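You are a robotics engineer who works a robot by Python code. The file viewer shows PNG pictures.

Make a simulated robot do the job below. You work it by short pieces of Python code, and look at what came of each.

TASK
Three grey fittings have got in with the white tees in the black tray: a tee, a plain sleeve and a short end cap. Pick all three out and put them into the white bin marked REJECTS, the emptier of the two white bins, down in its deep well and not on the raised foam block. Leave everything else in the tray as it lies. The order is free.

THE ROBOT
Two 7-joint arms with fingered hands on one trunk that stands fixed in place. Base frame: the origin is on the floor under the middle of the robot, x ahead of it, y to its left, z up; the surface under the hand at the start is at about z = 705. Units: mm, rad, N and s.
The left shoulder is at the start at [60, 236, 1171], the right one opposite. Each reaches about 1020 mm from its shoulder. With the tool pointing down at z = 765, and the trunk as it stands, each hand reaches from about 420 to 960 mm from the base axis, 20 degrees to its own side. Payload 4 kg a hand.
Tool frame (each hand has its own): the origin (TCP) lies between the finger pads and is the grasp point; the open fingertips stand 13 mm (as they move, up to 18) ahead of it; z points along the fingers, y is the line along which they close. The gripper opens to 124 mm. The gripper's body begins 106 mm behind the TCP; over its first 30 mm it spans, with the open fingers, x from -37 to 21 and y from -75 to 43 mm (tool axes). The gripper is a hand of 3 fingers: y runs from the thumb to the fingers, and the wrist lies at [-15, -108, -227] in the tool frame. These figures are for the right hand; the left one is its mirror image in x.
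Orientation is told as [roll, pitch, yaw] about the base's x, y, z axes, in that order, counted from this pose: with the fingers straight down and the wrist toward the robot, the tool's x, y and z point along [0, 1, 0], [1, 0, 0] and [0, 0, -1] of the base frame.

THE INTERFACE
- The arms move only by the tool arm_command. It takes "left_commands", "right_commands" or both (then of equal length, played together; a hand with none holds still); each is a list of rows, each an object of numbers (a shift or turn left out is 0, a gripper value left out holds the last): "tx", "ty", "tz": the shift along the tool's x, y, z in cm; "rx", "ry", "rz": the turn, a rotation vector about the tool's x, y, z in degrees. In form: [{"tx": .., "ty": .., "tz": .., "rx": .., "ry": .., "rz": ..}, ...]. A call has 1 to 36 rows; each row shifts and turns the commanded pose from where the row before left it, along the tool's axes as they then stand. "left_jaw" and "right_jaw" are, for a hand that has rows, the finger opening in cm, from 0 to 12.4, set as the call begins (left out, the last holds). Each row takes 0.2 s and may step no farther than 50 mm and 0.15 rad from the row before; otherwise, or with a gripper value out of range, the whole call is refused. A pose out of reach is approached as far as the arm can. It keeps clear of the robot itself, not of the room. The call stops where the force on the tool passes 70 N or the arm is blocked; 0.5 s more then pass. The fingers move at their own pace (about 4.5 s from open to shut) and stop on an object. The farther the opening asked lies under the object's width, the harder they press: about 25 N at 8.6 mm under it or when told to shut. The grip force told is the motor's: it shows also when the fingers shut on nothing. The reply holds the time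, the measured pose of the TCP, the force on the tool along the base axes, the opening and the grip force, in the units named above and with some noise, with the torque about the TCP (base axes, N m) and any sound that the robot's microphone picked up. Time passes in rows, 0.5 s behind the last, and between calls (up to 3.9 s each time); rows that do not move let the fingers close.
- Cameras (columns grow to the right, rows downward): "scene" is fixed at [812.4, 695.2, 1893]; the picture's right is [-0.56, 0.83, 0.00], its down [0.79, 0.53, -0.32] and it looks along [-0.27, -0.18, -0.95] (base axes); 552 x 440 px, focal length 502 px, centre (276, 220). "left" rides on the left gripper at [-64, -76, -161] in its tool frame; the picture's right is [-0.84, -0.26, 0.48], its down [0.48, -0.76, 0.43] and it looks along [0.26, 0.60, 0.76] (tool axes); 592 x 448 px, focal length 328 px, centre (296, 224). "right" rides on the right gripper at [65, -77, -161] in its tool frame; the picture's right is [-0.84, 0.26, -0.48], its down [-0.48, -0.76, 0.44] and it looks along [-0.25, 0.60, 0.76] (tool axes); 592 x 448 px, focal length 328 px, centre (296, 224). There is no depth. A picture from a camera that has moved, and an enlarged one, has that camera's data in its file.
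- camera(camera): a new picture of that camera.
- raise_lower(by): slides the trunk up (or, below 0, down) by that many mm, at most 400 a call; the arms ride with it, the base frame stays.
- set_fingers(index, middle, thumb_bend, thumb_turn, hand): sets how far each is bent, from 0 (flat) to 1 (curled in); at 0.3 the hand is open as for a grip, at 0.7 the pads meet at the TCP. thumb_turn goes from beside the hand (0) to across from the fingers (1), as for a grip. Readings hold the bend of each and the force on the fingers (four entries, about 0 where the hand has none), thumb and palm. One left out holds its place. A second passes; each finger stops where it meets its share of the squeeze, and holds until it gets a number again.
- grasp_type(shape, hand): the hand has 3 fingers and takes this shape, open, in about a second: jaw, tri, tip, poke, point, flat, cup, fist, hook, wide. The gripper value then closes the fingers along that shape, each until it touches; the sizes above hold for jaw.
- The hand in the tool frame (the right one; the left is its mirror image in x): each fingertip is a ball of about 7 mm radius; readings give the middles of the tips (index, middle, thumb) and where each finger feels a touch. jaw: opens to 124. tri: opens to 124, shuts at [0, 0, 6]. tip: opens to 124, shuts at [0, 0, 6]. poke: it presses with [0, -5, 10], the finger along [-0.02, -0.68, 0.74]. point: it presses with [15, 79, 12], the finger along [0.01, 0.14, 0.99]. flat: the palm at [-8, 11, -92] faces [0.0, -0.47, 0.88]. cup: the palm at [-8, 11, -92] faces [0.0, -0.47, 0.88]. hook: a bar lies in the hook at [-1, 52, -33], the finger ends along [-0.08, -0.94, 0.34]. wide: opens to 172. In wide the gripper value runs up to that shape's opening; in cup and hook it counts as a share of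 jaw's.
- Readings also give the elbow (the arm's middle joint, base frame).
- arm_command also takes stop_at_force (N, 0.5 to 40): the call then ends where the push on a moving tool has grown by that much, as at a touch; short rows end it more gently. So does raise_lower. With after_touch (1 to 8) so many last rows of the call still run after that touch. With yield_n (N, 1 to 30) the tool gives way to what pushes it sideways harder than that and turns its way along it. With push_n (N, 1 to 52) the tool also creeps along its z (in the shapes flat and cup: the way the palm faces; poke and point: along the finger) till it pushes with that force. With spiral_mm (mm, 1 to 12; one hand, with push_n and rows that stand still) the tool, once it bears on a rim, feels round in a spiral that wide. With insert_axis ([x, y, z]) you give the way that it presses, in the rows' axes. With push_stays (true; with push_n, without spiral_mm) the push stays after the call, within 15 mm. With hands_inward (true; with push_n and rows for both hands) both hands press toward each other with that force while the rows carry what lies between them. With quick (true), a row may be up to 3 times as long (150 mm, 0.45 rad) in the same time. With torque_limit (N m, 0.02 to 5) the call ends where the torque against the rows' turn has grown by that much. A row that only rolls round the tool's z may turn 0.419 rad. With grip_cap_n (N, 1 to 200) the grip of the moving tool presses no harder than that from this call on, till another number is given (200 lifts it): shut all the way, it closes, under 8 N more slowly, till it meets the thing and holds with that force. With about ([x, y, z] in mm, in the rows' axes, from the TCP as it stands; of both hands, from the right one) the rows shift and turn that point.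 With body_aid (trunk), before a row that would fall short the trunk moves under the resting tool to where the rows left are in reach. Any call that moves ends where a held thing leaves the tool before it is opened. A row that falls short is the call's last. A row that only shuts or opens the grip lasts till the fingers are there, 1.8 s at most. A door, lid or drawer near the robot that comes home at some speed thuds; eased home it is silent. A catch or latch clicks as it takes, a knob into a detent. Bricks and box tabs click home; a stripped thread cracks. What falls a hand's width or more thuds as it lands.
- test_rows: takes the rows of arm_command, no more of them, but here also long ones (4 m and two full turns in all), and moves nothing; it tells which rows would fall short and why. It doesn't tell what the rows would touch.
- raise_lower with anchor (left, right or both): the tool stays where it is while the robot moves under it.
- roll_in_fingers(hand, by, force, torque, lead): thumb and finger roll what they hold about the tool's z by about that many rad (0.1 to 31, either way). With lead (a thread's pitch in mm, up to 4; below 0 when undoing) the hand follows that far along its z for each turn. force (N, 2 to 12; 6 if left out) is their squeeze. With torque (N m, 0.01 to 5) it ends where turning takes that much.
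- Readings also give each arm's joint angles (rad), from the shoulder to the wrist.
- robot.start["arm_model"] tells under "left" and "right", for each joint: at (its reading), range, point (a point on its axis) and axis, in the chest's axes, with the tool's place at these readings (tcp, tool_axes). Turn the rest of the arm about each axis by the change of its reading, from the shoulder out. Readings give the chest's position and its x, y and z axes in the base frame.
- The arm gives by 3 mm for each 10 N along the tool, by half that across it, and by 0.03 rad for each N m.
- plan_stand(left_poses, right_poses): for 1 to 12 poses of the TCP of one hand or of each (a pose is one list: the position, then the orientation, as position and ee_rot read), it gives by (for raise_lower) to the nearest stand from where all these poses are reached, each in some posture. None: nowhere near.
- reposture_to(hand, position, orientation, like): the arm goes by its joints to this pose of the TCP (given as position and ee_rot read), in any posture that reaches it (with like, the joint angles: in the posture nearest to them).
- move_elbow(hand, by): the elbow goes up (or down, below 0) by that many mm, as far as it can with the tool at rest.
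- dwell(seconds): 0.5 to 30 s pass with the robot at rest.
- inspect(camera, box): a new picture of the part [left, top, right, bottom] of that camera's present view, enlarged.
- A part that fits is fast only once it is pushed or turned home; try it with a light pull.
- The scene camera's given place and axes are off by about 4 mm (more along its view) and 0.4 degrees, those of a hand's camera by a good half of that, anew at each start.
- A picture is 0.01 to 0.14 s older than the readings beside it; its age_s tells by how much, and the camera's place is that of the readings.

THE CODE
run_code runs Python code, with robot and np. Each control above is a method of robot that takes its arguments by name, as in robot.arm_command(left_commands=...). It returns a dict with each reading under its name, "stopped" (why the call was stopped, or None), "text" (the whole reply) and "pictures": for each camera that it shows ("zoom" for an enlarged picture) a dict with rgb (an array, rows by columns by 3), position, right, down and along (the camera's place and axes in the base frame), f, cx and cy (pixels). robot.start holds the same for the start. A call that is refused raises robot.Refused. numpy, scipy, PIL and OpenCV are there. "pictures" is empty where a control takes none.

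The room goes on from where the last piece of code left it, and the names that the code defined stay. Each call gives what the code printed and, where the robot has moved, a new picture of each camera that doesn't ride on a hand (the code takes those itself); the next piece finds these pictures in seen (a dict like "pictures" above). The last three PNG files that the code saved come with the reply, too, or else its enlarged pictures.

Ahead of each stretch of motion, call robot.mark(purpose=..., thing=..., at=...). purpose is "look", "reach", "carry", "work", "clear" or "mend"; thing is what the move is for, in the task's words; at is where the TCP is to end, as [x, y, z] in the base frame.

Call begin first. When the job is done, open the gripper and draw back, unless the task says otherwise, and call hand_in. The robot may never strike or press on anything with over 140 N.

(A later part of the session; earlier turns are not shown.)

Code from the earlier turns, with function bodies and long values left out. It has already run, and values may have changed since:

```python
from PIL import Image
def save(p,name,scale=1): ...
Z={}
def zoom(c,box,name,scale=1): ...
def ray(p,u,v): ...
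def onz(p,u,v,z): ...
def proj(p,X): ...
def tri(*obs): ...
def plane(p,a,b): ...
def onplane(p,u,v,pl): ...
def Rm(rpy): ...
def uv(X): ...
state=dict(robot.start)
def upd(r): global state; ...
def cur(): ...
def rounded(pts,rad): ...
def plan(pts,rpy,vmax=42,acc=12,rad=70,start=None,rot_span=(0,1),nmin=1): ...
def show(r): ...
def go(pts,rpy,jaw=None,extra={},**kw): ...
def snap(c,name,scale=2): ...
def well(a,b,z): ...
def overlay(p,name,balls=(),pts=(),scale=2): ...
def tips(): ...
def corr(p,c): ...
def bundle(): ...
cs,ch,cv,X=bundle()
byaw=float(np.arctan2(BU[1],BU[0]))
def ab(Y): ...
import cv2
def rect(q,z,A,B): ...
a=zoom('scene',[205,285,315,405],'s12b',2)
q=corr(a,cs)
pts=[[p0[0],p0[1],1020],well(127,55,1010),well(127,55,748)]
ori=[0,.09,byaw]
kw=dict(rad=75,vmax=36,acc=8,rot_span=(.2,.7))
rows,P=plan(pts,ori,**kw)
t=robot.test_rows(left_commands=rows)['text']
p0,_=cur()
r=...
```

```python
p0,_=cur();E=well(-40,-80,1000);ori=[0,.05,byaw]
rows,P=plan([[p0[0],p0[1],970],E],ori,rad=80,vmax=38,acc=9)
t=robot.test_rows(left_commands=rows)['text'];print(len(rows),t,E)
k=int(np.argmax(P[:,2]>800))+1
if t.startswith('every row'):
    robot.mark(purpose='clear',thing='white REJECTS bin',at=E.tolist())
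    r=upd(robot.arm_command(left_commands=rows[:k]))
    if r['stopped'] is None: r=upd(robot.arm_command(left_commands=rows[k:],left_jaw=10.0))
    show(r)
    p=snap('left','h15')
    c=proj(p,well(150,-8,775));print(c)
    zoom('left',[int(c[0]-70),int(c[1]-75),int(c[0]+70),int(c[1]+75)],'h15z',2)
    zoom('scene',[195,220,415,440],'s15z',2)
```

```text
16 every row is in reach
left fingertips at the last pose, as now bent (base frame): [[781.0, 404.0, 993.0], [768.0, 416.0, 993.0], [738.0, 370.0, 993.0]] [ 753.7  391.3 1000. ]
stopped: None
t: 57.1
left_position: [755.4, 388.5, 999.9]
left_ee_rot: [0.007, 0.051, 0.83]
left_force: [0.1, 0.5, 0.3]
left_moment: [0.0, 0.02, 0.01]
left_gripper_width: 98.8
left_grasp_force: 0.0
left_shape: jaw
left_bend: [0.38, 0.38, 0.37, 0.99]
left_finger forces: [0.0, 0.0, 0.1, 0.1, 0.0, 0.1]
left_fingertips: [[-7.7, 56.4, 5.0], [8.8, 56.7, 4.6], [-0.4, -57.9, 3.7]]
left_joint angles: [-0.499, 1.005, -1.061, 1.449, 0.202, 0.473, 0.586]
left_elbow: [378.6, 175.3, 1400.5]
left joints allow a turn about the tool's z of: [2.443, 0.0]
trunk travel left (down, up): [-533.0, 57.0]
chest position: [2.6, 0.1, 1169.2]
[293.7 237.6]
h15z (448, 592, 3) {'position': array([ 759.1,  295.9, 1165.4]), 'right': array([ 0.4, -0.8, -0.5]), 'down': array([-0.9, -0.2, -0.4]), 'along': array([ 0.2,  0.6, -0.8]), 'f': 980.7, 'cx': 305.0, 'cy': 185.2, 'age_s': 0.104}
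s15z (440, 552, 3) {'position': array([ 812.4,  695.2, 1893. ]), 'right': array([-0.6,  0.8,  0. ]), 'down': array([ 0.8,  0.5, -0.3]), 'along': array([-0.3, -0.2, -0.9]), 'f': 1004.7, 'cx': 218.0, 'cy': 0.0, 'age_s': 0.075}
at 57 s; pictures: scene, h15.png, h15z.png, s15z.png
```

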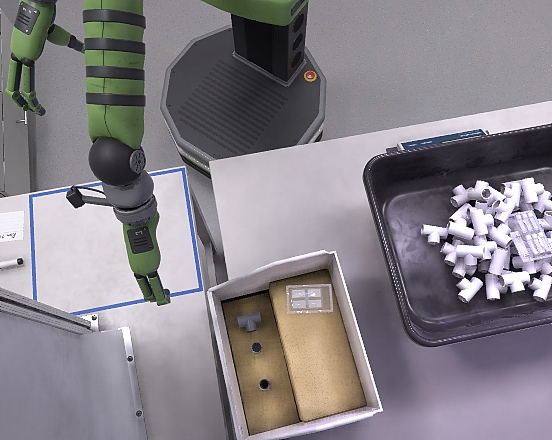

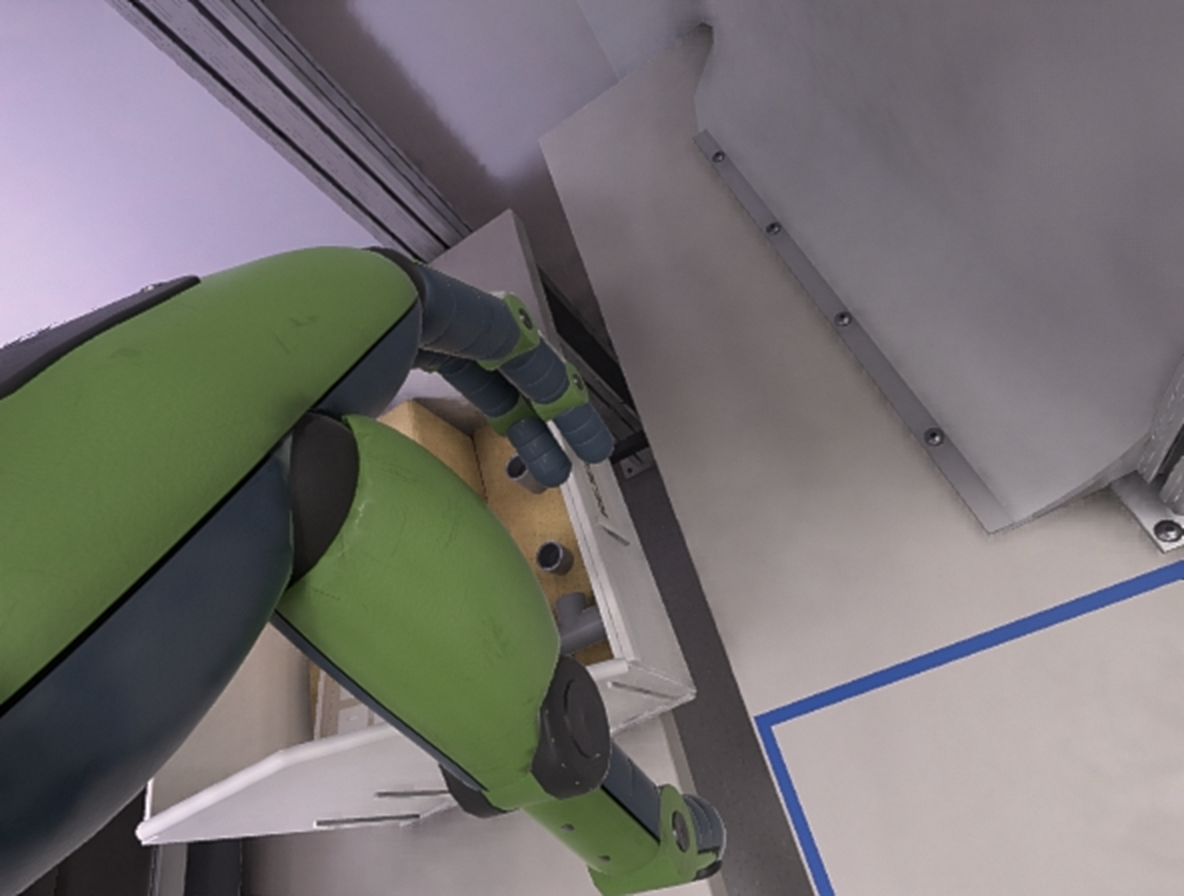

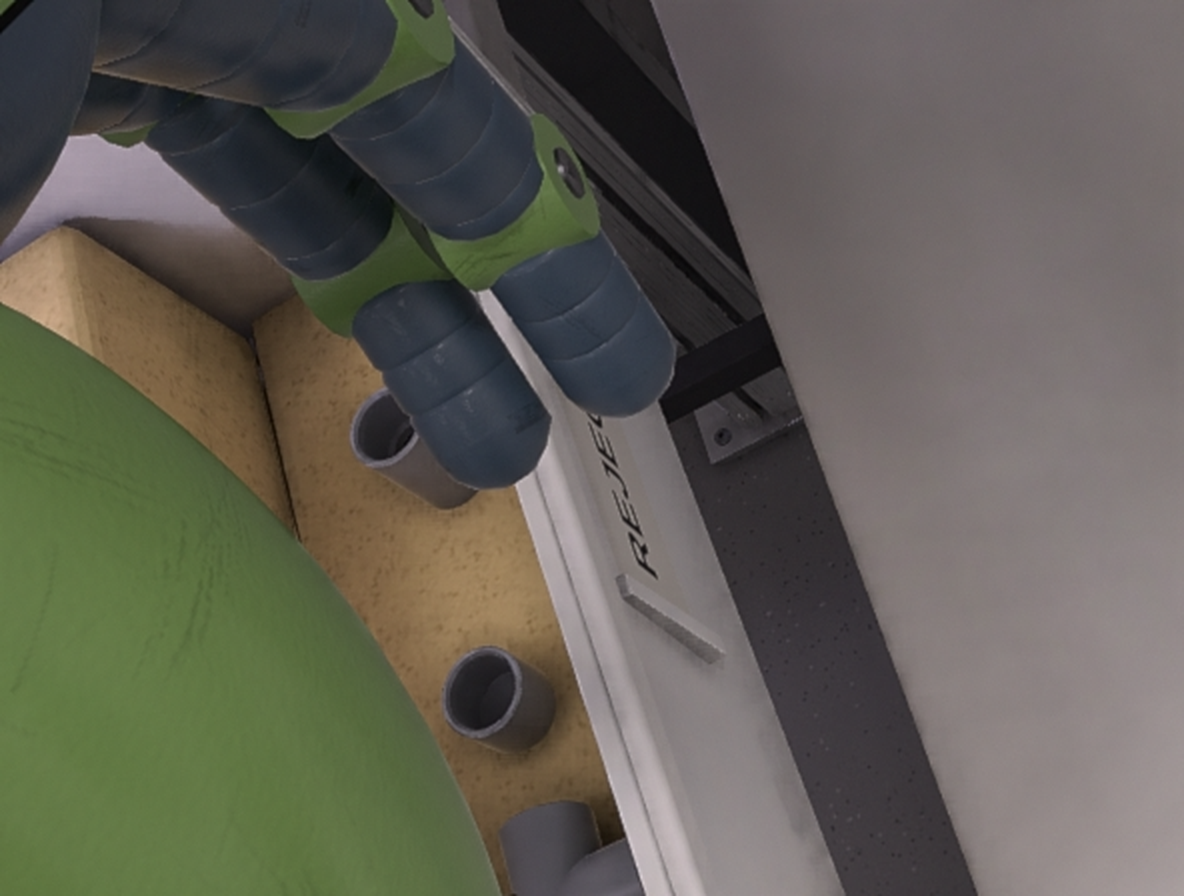

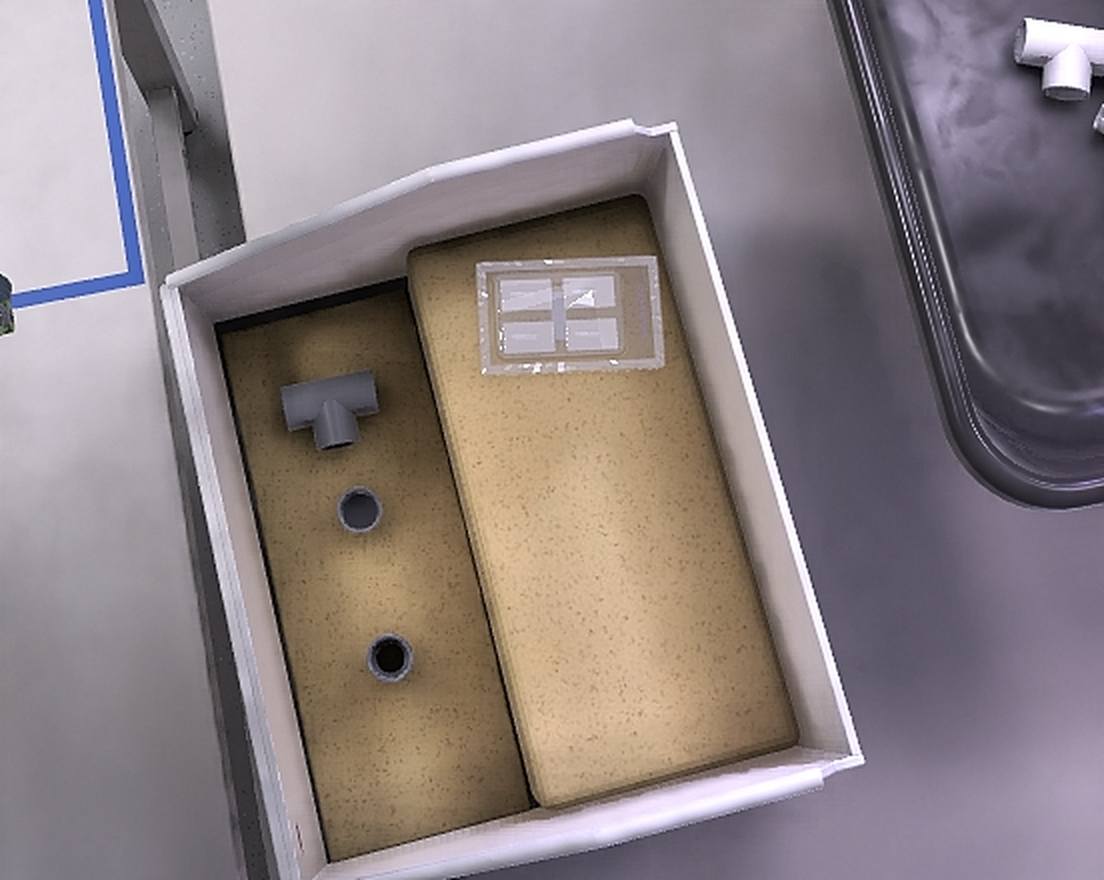

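```python
a=zoom('scene',[352,110,552,360],'e1');b=Z['z3']
d=np.abs(cv2.GaussianBlur(a['rgb'].astype('float32'),(0,0),1)-cv2.GaussianBlur(b['rgb'].astype('float32'),(0,0),1))
Image.fromarray(np.hstack([b['rgb'],a['rgb'],np.clip(d*4,0,255)]).astype('uint8')).save('cmp.png')
print('sleeve now',ab(onz(corr(Z['s15z'],cs),390/2,657/2,750)),'before',ab(onz(corr(Z['s9z'],cs),387/2,649/2,750)))
```

```text
e1 (440, 552, 3) {'position': array([ 812.4,  695.2, 1893. ]), 'right': array([-0.6,  0.8,  0. ]), 'down': array([ 0.8,  0.5, -0.3]), 'along': array([-0.3, -0.2, -0.9]), 'f': 884.1, 'cx': 66.2, 'cy': 193.6, 'age_s': 0.075}
sleeve now [206.9  57.8 750. ] before [202.5  57.2 750. ]
at 57 s; pictures: e1.png, cmp.png
```

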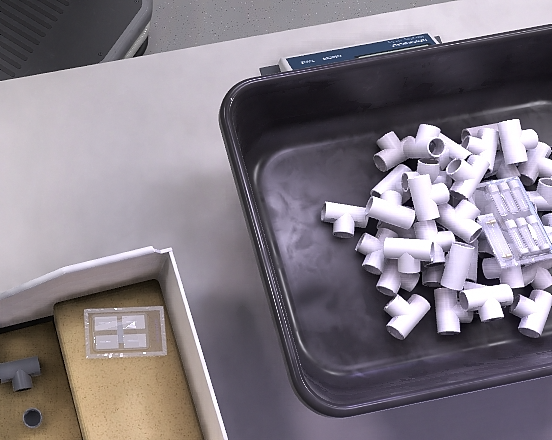

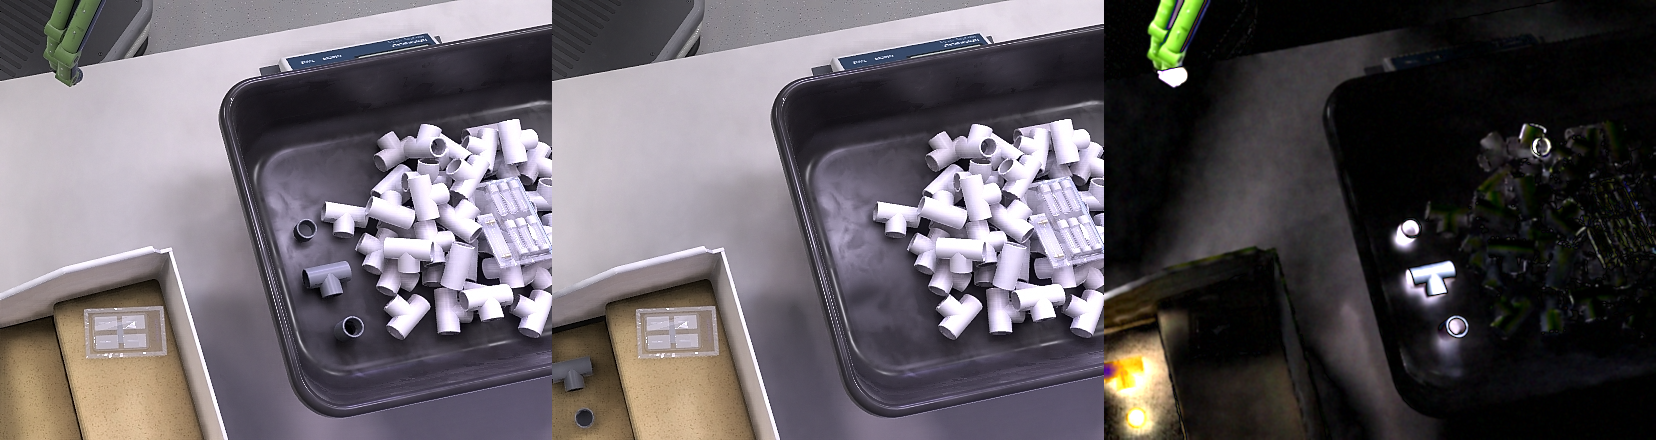

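Request:
hand_in()

```text
Handed in.
```

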